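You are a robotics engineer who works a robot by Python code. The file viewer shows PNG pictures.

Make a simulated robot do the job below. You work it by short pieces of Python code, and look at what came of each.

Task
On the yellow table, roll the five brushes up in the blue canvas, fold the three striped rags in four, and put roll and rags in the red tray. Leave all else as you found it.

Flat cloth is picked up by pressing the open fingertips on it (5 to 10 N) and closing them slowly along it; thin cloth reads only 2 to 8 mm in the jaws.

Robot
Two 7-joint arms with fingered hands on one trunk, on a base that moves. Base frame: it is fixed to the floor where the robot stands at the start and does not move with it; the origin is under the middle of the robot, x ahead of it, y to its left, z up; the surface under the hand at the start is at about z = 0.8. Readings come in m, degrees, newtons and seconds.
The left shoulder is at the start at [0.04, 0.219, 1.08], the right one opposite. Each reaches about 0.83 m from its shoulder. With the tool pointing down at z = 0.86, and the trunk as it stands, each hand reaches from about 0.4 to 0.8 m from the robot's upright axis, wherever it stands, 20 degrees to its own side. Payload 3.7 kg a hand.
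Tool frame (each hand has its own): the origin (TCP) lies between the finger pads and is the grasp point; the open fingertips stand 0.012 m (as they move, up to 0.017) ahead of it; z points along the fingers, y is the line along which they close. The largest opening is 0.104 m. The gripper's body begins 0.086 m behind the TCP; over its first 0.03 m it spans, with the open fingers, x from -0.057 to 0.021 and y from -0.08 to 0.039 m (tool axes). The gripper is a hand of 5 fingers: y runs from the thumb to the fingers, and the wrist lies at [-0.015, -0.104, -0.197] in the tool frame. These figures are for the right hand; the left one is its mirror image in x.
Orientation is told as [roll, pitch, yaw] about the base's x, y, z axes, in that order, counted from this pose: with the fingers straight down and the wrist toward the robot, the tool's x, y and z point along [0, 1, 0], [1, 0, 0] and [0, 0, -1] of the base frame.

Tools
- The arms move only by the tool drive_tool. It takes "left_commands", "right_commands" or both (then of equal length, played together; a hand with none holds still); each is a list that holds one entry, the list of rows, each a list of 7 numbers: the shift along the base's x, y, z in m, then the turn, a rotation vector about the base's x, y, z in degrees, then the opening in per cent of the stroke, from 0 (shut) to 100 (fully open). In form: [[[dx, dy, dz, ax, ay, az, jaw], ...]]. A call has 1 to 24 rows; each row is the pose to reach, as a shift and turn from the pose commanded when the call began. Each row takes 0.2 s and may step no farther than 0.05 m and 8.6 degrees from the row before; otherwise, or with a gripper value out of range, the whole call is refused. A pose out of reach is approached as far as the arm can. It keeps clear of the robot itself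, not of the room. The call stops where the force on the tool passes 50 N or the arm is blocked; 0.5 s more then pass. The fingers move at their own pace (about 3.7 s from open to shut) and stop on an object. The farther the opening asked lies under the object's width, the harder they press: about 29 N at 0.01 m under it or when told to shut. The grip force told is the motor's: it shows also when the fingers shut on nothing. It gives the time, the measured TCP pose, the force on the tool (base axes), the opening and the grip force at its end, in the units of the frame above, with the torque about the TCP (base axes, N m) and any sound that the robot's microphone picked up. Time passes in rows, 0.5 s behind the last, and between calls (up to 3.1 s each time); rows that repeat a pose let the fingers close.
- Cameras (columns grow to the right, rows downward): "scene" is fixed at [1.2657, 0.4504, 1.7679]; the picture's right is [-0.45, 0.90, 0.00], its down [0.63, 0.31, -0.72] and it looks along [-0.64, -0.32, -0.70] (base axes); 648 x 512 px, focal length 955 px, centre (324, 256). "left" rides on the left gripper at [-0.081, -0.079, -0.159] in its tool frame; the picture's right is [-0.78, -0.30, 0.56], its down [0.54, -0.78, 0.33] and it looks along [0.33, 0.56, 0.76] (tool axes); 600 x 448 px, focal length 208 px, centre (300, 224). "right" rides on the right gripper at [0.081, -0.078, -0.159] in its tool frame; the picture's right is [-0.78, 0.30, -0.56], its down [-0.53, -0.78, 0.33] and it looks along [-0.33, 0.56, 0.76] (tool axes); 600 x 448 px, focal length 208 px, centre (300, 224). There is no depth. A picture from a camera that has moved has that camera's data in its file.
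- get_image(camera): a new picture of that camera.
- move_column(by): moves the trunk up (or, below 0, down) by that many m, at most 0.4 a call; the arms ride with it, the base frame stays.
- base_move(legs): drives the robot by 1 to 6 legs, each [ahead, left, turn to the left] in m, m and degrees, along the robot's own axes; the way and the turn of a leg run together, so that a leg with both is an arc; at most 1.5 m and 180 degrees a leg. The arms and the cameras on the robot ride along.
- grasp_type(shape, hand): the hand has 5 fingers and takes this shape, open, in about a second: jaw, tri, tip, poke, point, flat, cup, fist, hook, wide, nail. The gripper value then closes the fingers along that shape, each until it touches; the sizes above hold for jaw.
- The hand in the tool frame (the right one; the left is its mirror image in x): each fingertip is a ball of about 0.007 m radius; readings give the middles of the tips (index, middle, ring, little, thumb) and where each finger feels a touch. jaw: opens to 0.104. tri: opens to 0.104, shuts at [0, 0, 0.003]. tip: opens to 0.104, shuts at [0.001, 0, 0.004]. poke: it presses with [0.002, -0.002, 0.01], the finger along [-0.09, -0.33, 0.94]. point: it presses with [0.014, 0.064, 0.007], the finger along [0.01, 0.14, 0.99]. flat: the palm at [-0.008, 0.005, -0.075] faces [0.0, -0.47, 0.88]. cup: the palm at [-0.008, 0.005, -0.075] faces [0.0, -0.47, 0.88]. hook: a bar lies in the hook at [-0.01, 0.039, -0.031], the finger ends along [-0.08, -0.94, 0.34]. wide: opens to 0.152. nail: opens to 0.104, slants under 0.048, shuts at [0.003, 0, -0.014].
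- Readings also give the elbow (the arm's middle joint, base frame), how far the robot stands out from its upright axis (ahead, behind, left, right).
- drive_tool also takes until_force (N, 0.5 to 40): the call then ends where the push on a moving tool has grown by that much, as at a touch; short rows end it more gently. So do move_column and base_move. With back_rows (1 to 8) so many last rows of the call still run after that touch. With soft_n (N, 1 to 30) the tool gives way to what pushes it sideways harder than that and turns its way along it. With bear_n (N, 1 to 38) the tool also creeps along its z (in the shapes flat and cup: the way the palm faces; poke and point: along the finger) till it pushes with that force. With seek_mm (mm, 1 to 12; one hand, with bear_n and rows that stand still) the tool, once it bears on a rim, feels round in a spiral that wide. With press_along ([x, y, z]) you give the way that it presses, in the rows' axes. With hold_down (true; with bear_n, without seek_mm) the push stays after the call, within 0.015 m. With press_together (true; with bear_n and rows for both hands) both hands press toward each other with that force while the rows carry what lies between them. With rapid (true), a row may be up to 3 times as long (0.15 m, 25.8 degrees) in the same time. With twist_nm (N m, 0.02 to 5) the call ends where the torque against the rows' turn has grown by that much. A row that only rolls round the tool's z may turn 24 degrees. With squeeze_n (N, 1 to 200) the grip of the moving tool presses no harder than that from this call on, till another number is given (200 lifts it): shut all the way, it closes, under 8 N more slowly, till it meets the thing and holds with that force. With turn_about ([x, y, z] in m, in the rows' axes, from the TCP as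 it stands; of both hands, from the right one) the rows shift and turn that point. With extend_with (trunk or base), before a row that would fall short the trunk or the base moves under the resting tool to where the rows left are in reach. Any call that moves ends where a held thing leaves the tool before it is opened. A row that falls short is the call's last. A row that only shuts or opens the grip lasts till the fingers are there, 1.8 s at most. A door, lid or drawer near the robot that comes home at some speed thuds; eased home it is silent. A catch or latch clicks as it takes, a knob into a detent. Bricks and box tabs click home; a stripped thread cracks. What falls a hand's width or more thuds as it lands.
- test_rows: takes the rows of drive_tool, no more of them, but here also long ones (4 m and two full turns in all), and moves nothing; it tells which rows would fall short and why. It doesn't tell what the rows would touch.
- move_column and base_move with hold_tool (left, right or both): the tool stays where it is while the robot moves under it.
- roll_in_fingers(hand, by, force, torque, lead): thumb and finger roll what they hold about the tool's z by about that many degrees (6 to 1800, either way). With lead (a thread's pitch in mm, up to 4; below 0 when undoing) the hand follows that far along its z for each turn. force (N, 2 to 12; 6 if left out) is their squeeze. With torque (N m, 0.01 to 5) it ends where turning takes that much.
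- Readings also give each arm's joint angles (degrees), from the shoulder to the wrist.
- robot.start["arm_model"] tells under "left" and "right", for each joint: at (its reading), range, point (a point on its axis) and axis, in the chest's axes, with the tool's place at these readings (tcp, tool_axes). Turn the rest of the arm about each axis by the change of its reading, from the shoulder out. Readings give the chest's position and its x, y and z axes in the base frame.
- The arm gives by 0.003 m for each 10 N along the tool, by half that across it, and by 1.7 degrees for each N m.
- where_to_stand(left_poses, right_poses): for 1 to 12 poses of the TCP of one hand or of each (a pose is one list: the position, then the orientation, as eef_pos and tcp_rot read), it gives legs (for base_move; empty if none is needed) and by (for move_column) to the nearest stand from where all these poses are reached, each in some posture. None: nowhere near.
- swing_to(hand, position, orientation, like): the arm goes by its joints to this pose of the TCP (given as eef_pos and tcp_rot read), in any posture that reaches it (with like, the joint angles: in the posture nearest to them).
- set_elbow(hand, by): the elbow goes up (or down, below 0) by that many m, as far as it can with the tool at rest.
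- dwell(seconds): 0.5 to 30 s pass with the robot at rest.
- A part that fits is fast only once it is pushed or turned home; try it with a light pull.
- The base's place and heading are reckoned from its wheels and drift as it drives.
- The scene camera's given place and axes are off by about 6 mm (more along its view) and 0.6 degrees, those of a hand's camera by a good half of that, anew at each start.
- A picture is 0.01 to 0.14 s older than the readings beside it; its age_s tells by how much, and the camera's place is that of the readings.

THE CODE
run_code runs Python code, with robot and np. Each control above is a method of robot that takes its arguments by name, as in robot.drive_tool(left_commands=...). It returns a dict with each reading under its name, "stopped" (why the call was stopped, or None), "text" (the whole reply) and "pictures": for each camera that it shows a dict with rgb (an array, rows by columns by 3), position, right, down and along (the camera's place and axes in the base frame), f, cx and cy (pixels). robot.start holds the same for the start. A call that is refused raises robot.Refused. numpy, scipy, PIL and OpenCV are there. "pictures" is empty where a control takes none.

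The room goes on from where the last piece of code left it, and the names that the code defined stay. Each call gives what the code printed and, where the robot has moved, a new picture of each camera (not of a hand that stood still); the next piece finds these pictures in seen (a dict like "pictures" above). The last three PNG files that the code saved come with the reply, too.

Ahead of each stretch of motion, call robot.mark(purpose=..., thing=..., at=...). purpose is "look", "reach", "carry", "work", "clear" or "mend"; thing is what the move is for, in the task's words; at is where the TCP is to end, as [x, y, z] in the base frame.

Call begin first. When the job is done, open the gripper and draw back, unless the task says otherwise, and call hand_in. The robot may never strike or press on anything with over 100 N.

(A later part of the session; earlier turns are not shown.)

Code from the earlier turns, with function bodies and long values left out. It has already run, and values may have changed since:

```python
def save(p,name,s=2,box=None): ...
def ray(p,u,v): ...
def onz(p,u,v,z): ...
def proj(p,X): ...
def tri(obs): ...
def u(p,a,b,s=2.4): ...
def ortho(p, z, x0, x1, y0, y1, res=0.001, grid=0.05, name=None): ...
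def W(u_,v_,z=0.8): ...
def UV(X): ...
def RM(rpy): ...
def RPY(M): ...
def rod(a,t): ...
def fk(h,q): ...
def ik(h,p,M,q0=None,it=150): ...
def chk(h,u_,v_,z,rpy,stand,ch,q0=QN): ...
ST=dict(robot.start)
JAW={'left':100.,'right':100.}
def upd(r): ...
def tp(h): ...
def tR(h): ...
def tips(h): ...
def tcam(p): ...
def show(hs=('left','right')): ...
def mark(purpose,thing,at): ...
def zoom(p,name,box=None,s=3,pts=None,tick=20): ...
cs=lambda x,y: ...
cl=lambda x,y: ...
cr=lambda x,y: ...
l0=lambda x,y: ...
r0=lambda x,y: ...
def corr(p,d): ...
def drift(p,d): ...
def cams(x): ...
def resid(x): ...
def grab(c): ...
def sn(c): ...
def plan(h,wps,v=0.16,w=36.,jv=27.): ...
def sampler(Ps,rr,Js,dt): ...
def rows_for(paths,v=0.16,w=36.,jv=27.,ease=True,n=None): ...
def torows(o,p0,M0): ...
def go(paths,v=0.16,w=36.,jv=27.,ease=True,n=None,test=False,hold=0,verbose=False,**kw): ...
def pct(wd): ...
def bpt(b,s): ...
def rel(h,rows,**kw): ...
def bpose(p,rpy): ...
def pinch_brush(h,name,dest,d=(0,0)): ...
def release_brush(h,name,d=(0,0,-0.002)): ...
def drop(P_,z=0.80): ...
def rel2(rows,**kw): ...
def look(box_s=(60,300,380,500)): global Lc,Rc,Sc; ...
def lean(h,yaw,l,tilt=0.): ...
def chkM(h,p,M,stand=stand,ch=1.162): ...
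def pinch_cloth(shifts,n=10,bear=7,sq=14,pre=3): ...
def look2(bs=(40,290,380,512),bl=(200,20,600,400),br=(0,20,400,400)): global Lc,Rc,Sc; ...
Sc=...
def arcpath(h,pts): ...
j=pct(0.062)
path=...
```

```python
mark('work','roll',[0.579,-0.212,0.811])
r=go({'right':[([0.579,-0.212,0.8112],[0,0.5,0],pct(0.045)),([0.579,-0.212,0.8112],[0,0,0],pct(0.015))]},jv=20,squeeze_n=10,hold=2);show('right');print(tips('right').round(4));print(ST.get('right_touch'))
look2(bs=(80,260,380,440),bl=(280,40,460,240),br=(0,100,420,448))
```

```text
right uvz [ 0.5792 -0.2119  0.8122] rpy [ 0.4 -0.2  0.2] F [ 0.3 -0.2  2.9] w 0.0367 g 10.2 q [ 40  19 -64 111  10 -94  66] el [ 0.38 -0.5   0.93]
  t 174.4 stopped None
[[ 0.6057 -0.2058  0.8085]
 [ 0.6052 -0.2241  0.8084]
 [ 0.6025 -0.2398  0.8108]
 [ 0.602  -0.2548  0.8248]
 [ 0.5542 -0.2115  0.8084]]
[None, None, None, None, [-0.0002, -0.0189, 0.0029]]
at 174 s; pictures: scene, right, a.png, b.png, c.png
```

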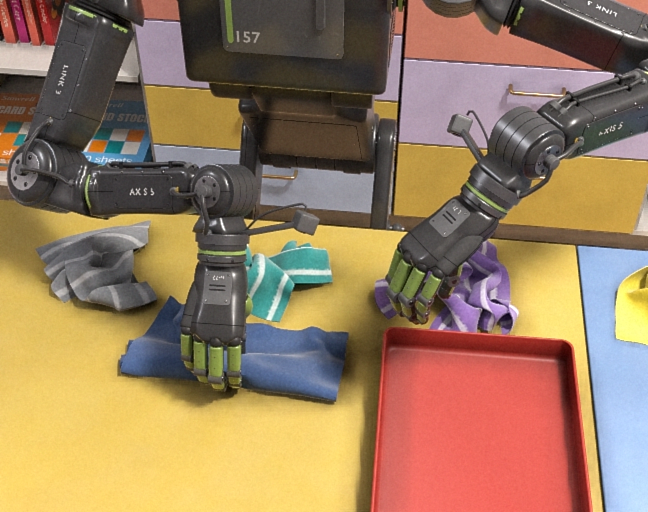

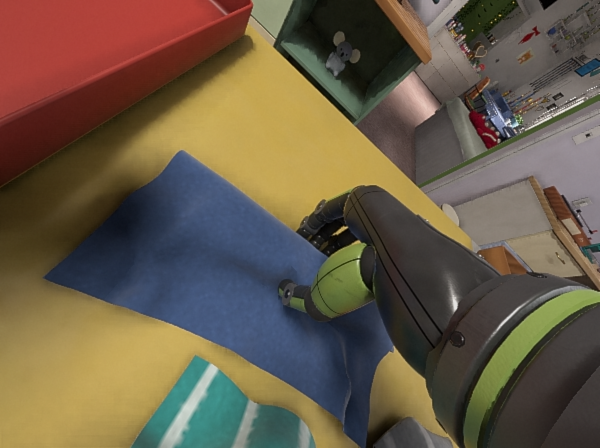

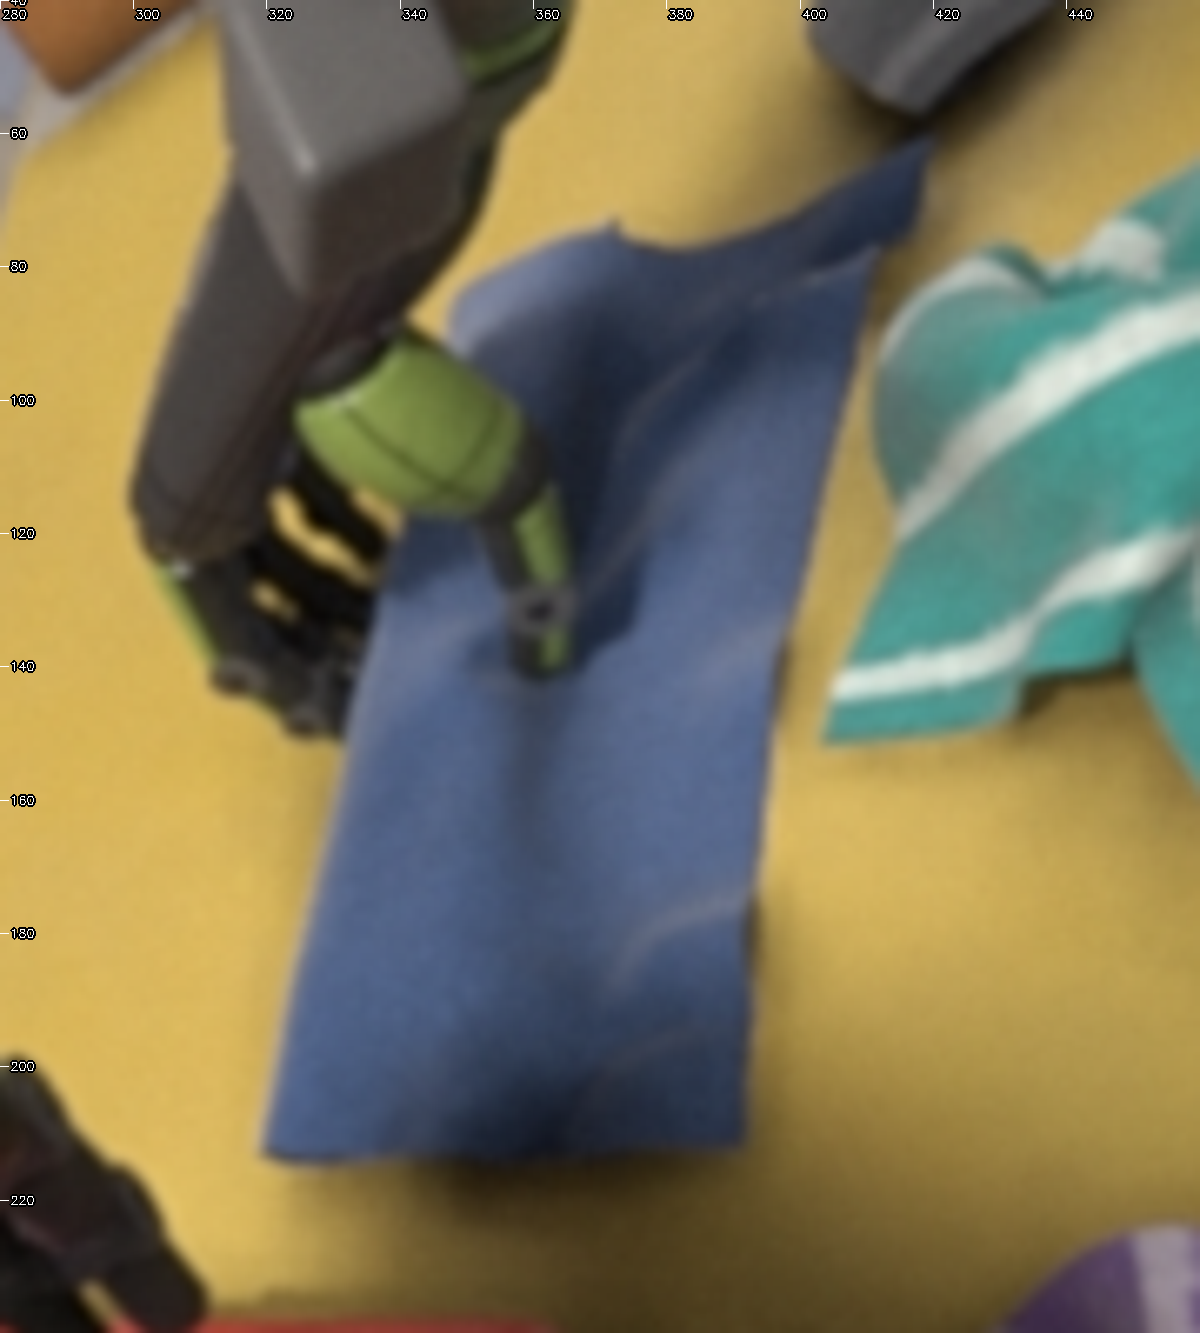

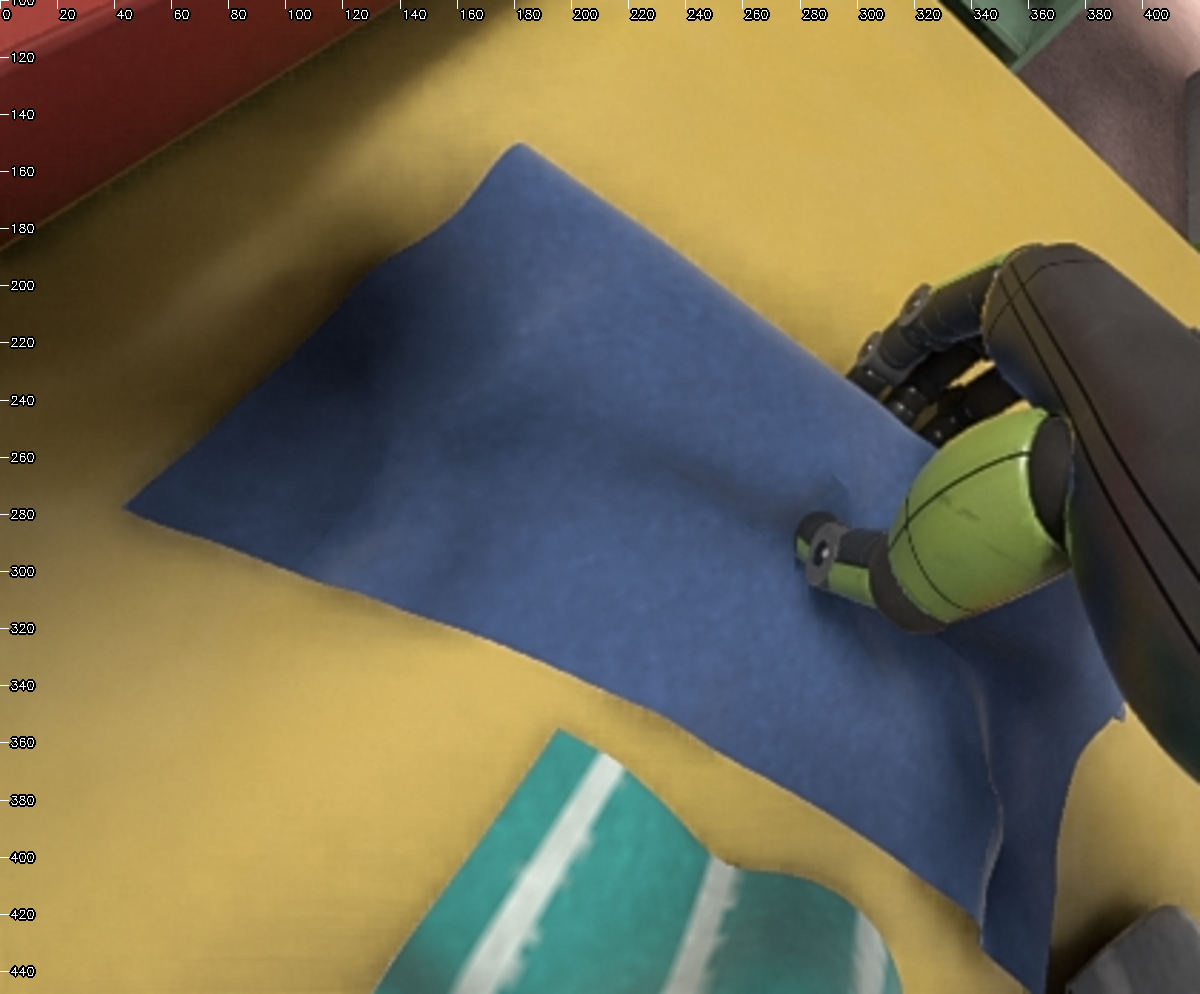

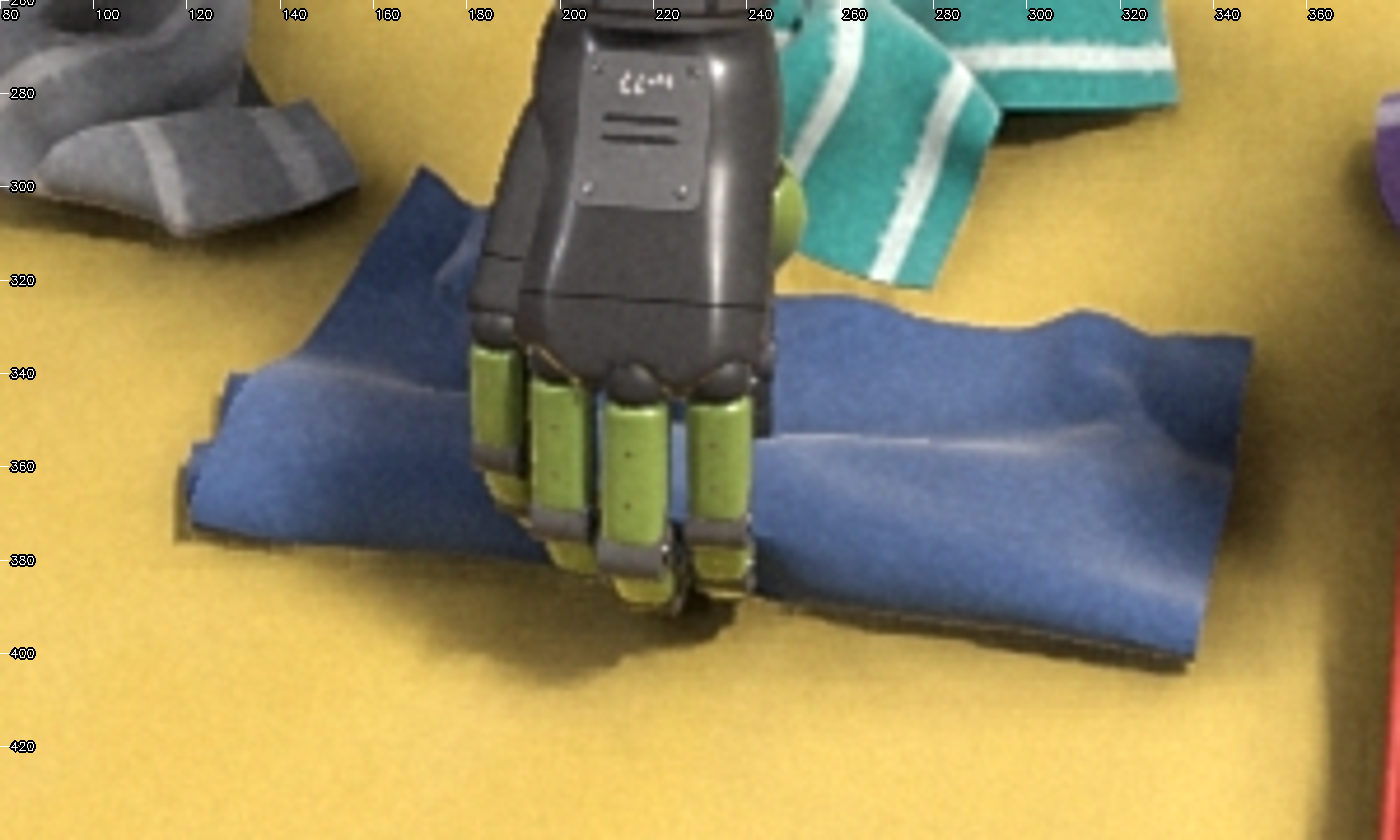

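```python
mark('work','roll',[0.68,-0.212,0.885])
r=go({'right':[([0.588,-0.212,0.845],[0,-4,0],None),([0.63,-0.212,0.878],[0,-16,0],None),([0.68,-0.212,0.885],[0,-28,0],None)]},v=0.07);show('right');print(ST.get('right_touch'))
look2(bs=(60,300,380,500),bl=(230,20,430,240),br=(60,80,420,448))
```

```text
STOPPED: stopped in row 5 (right hand): the held thing left the tool; the commanded pose is now the measured one
right uvz [ 0.5967 -0.2115  0.8565] rpy [-0.1 -7.4 -0.1] F [0.  0.1 0. ] w 0.0178 g 0.0 q [ 43  18 -64 115   6 -97  66] el [ 0.39 -0.49  0.94]
  t 175.7 stopped stopped in row 5 (right hand): the held thing left the tool; the commanded pose is now the measured one
[None, None, None, None, [-0.0002, -0.0189, 0.0029]]
at 176 s; pictures: scene, right, a.png, b.png, c.png
```

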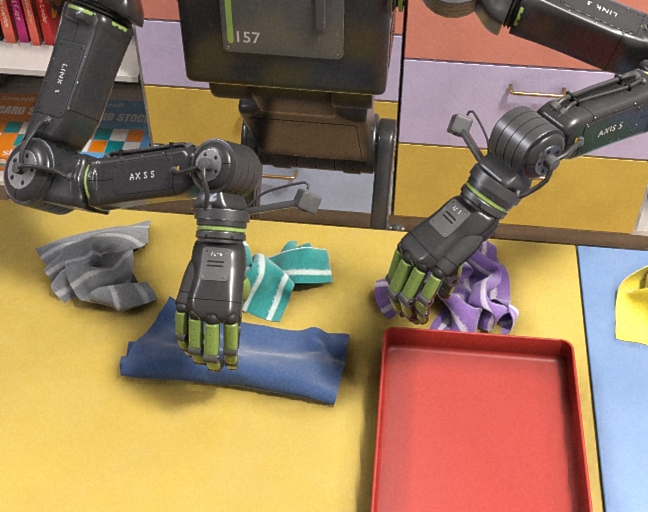

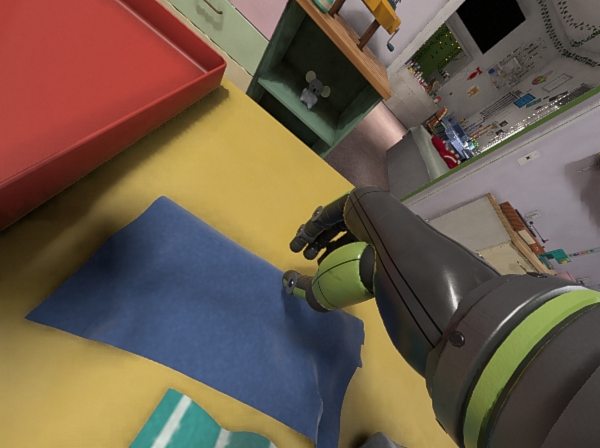

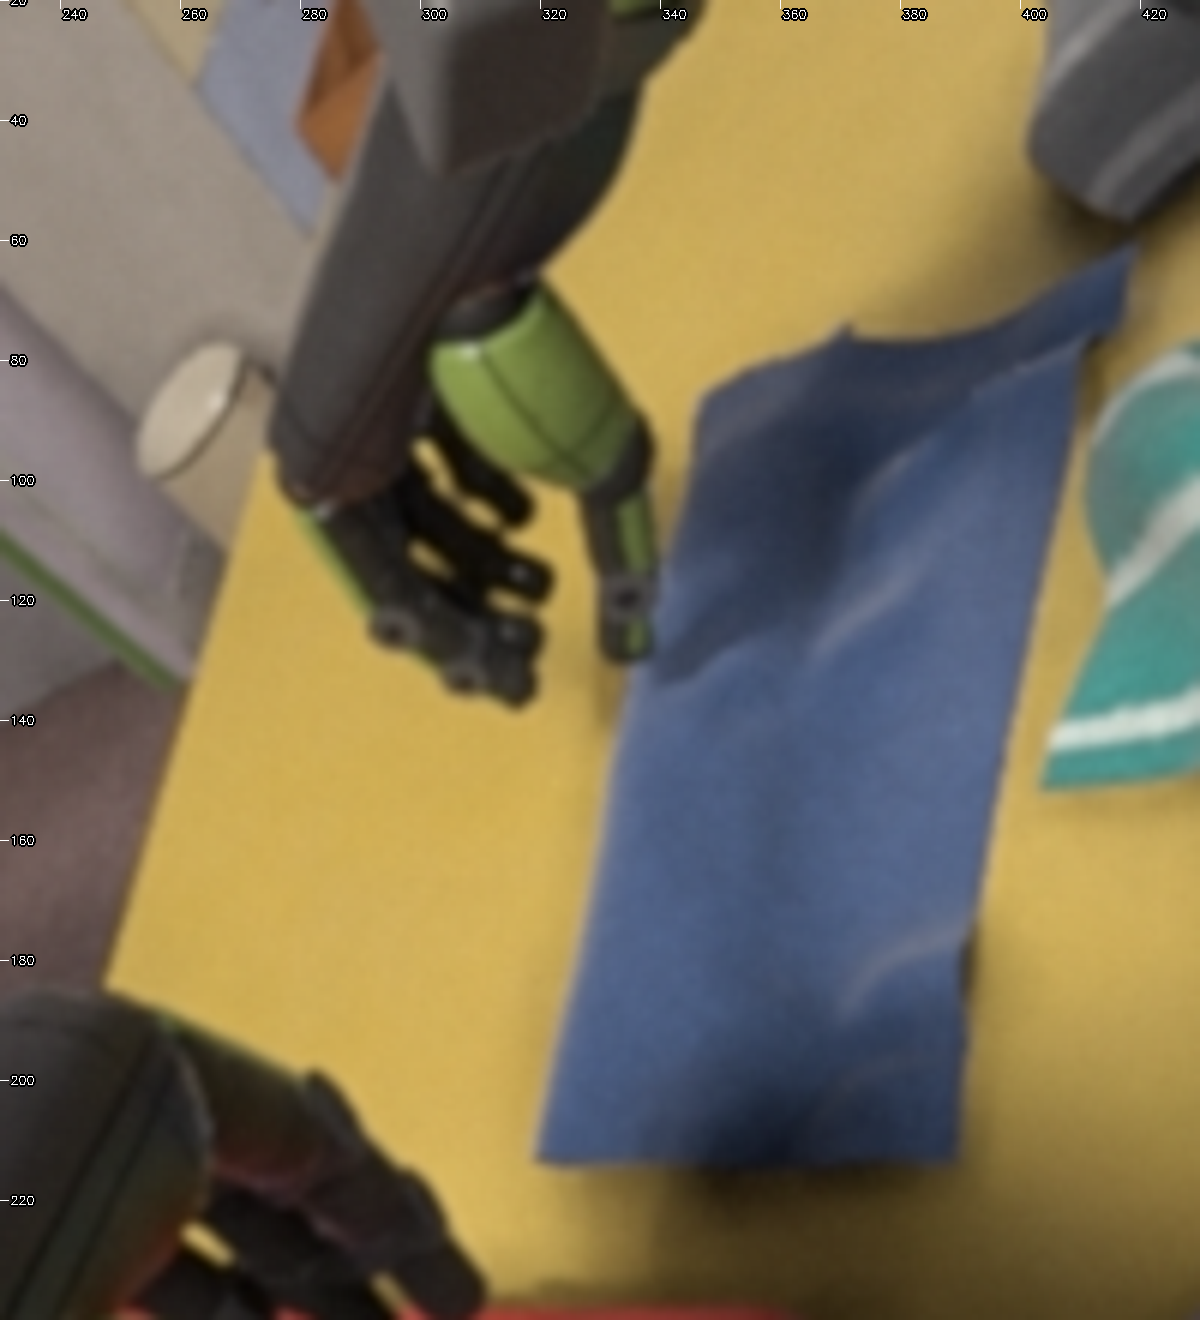

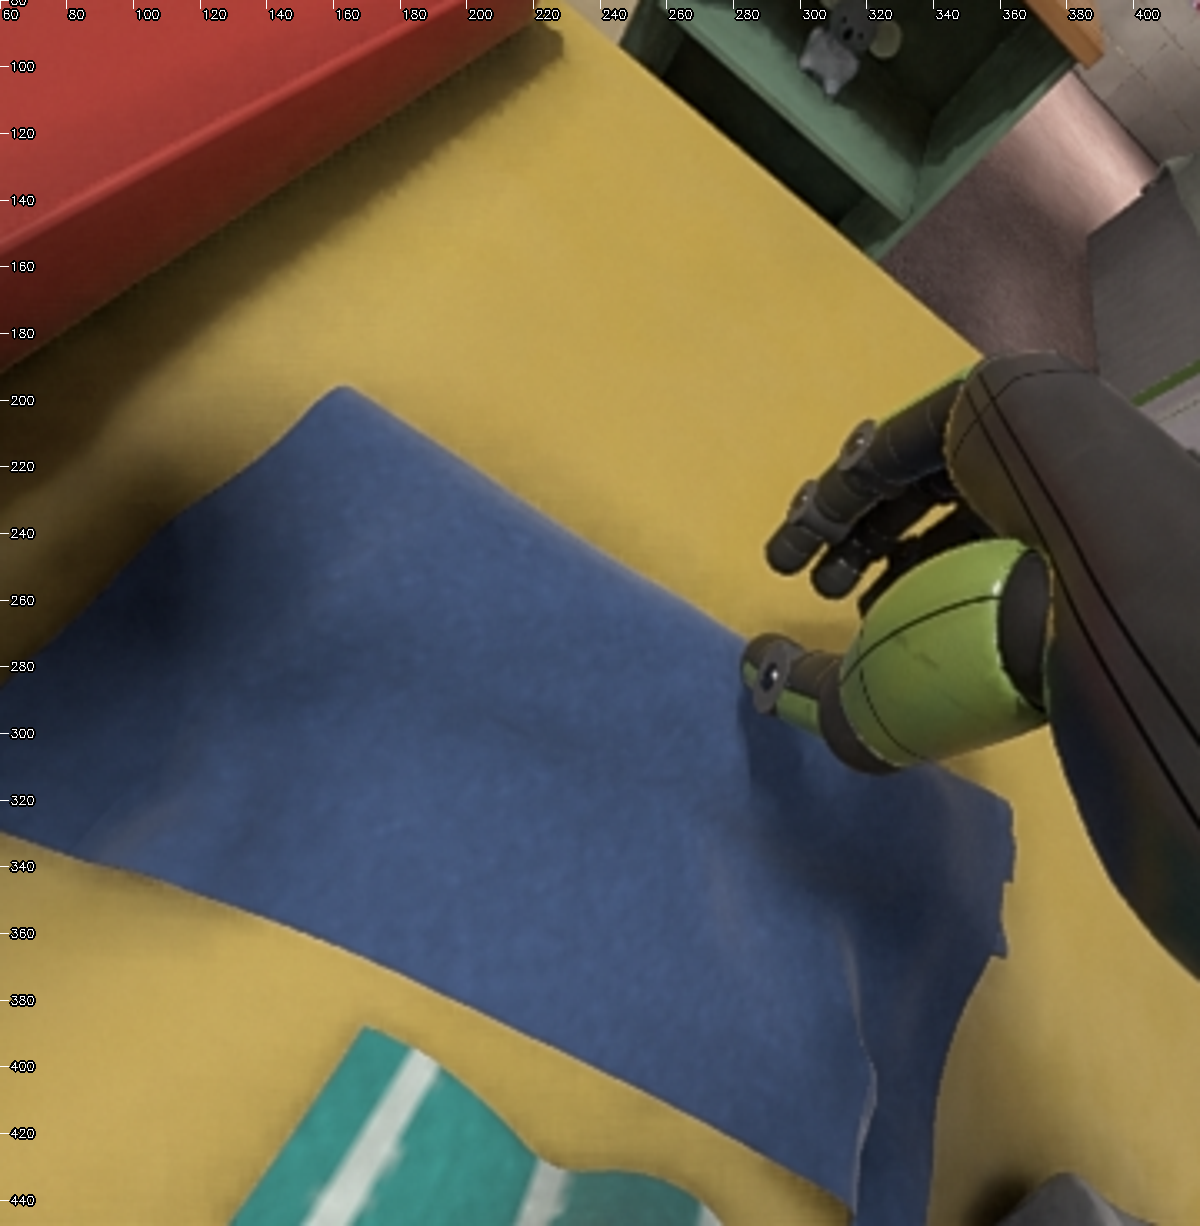

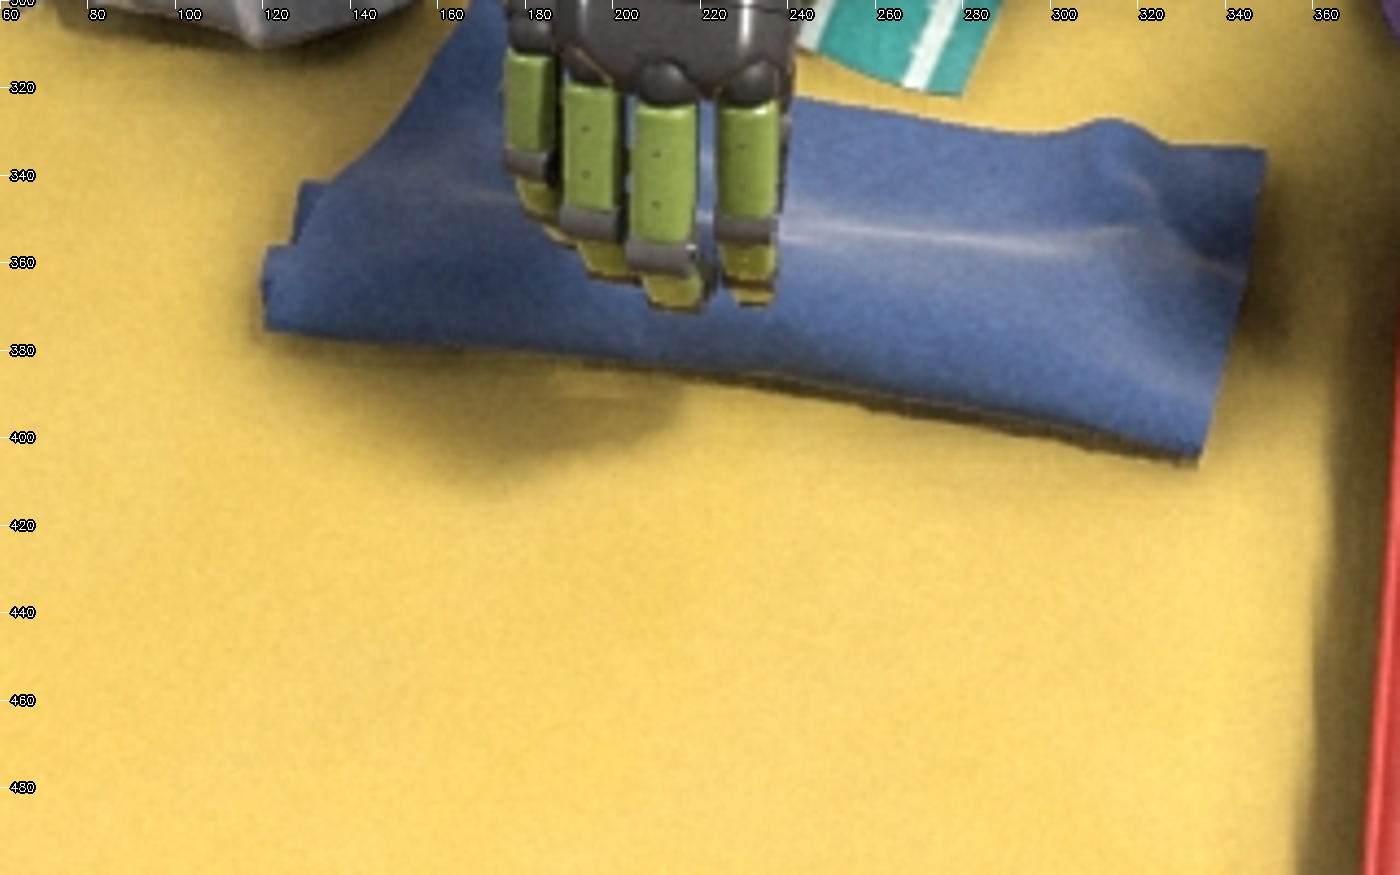

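```python
mark('mend','roll',[0.580,-0.212,0.809])
JAW['right']=pct(0.0178)
j=pct(0.060)
r=go({'right':[([0.581,-0.212,0.84],[0,0,0],j),([0.581,-0.212,0.8108],[0,0,0],j)]},v=0.08);show('right');print(tips('right').round(4))
mark('work','roll',[0.580,-0.212,0.809])
rows=[(0,0,0,j)]*4+[(-0.002*k/8,0,0,j-(j-pct(0.025))*k/8) for k in range(1,9)]+[(-0.002,0,0,0)]*2
r=rel('right',rows,bear_n=7,squeeze_n=14);show('right');print(tips('right').round(4));print(r.get('right_touch'))
look2(bs=(80,260,380,440),bl=(280,40,460,240),br=(0,100,420,448))
```

```text
right uvz [ 0.5808 -0.2123  0.8103] rpy [-0.2 -0.2 -0.3] F [ 0.5  0.2 -0.1] w 0.0583 g 0.1 q [ 39  18 -63 110   9 -95  65] el [ 0.38 -0.49  0.93]
  t 178.5 stopped None
[[ 0.6174 -0.2073  0.806 ]
 [ 0.617  -0.2233  0.8063]
 [ 0.6178 -0.2408  0.8092]
 [ 0.6207 -0.2557  0.8231]
 [ 0.5425 -0.2128  0.8068]]
right uvz [ 0.5809 -0.212   0.8084] rpy [ 0.  -0.4 -0.2] F [ 1.3 -0.   6.9] w 0.0375 g 13.6 q [ 38  18 -63 110   9 -94  65] el [ 0.37 -0.49  0.93]
  t 181.5 stopped None
[[ 0.6087 -0.2069  0.8046]
 [ 0.6081 -0.2249  0.8052]
 [ 0.6066 -0.2398  0.8079]
 [ 0.6043 -0.2552  0.8213]
 [ 0.5568 -0.2106  0.8046]]
[[0.0057, 0.022, 0.004], [-0.0118, 0.024, 0.0096], [-0.0283, 0.0197, 0.0025], None, [0.0016, -0.0211, 0.0059]]
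at 182 s; pictures: scene, right, a.png, b.png, c.png
```

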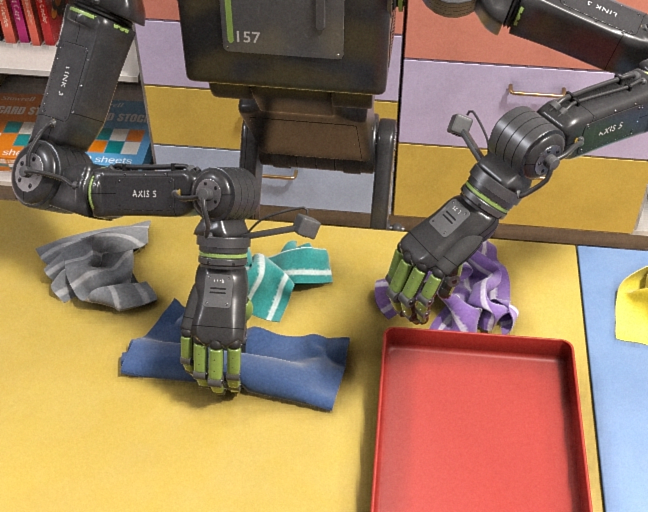

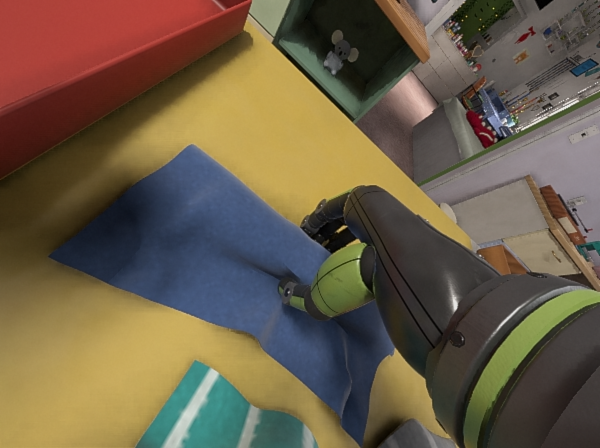

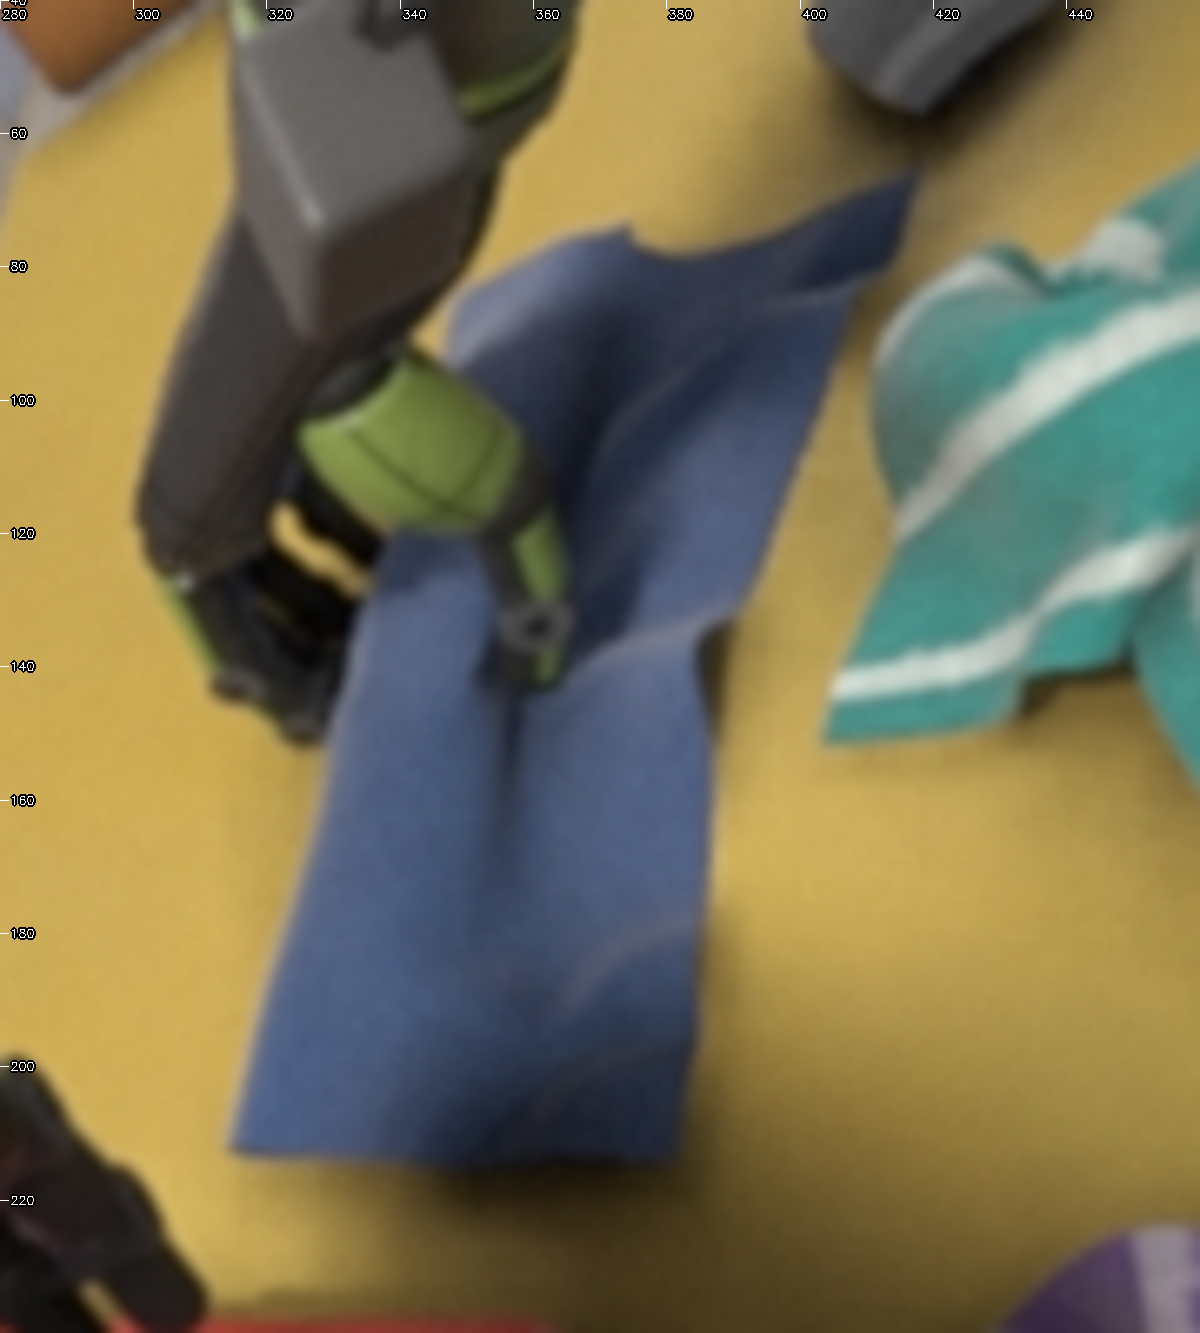

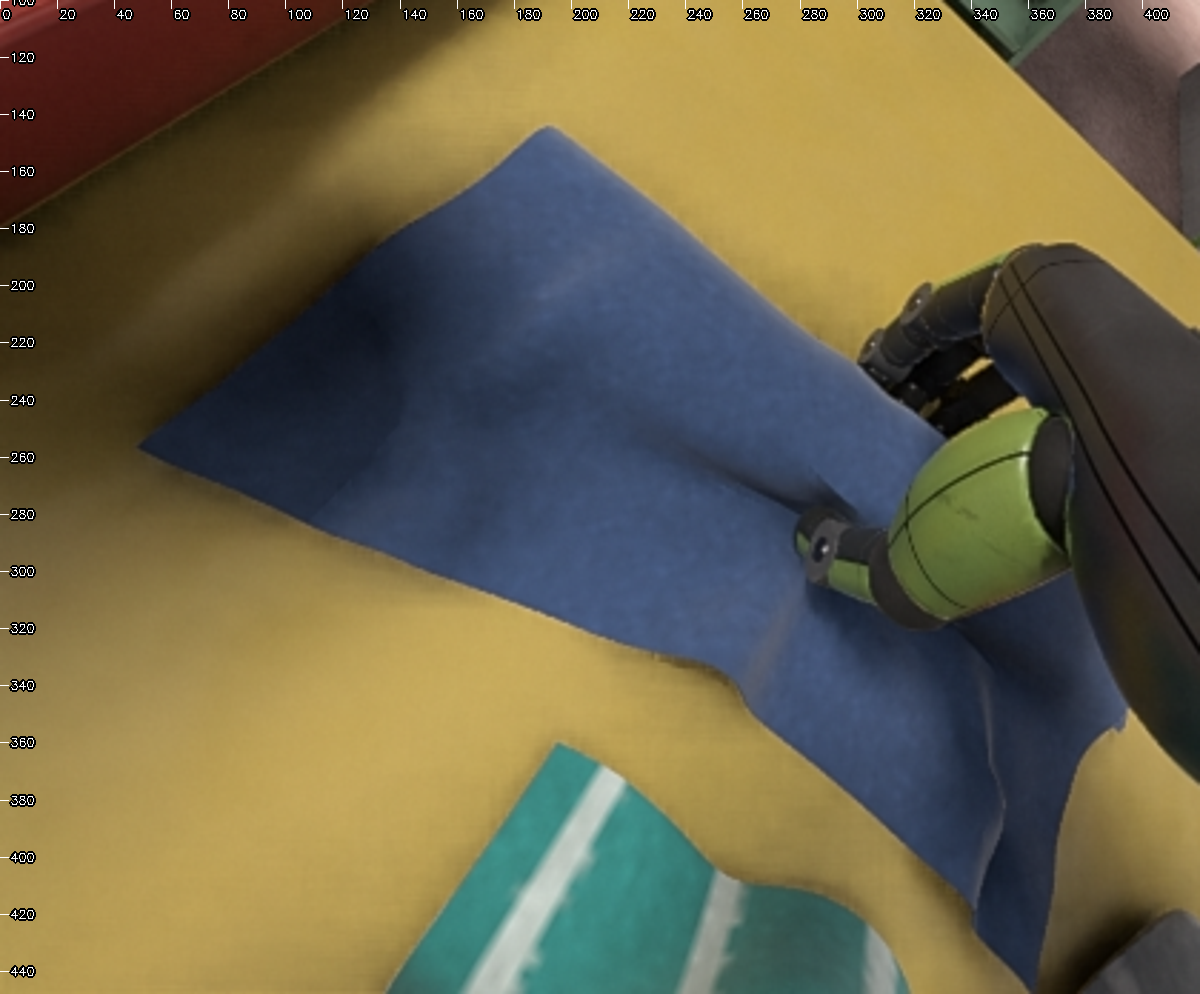

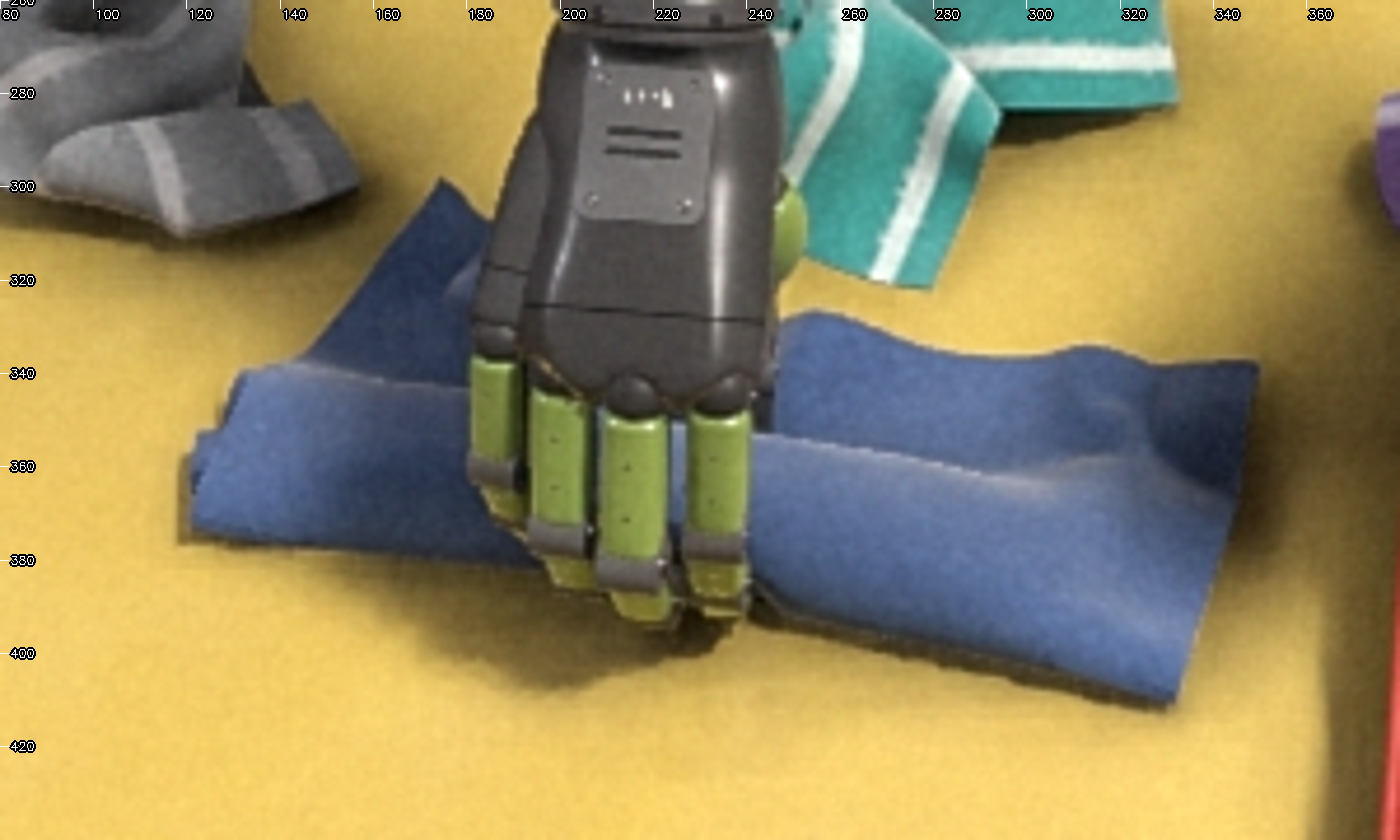

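```python
mark('work','roll',[0.68,-0.212,0.885])
r=rel('right',[(0,0,0.0025*k,0) for k in range(1,9)]);show('right');print(r.get('right_touch'))
if not r['stopped'] and ST['right_width']>0.02:
    r=go({'right':[([0.592,-0.212,0.85],[0,-5,-2],0),([0.63,-0.212,0.878],[0,-16,-4],0),([0.68,-0.212,0.885],[0,-28,-4],0)]},v=0.06);show('right');print(r.get('right_touch'))
look2(bs=(60,280,380,480),bl=(230,20,430,240),br=(60,80,420,448))
```

```text
right uvz [ 0.578  -0.2123  0.8241] rpy [-0.1 -0.1 -0.2] F [ 0.2  0.2 -1. ] w 0.037 g 14.2 q [ 39  18 -62 112  10 -97  65] el [ 0.38 -0.49  0.93]
  t 184.3 stopped None
[[0.0057, 0.0223, 0.0033], [-0.0096, 0.0212, 0.004], None, None, None]
right uvz [ 0.6801 -0.2117  0.8848] rpy [  0.1 -28.   -3.8] F [-0.   0.2 -0.5] w 0.0367 g 14.1 q [ 45  17 -67 106 -14 -86  72] el [ 0.4  -0.49  0.95]
  t 187.2 stopped None
[[0.0062, 0.0208, 0.003], [-0.0101, 0.0208, 0.0045], None, None, [0.0011, -0.0166, 0.0022]]
at 187 s; pictures: scene, right, a.png, b.png, c.png
```

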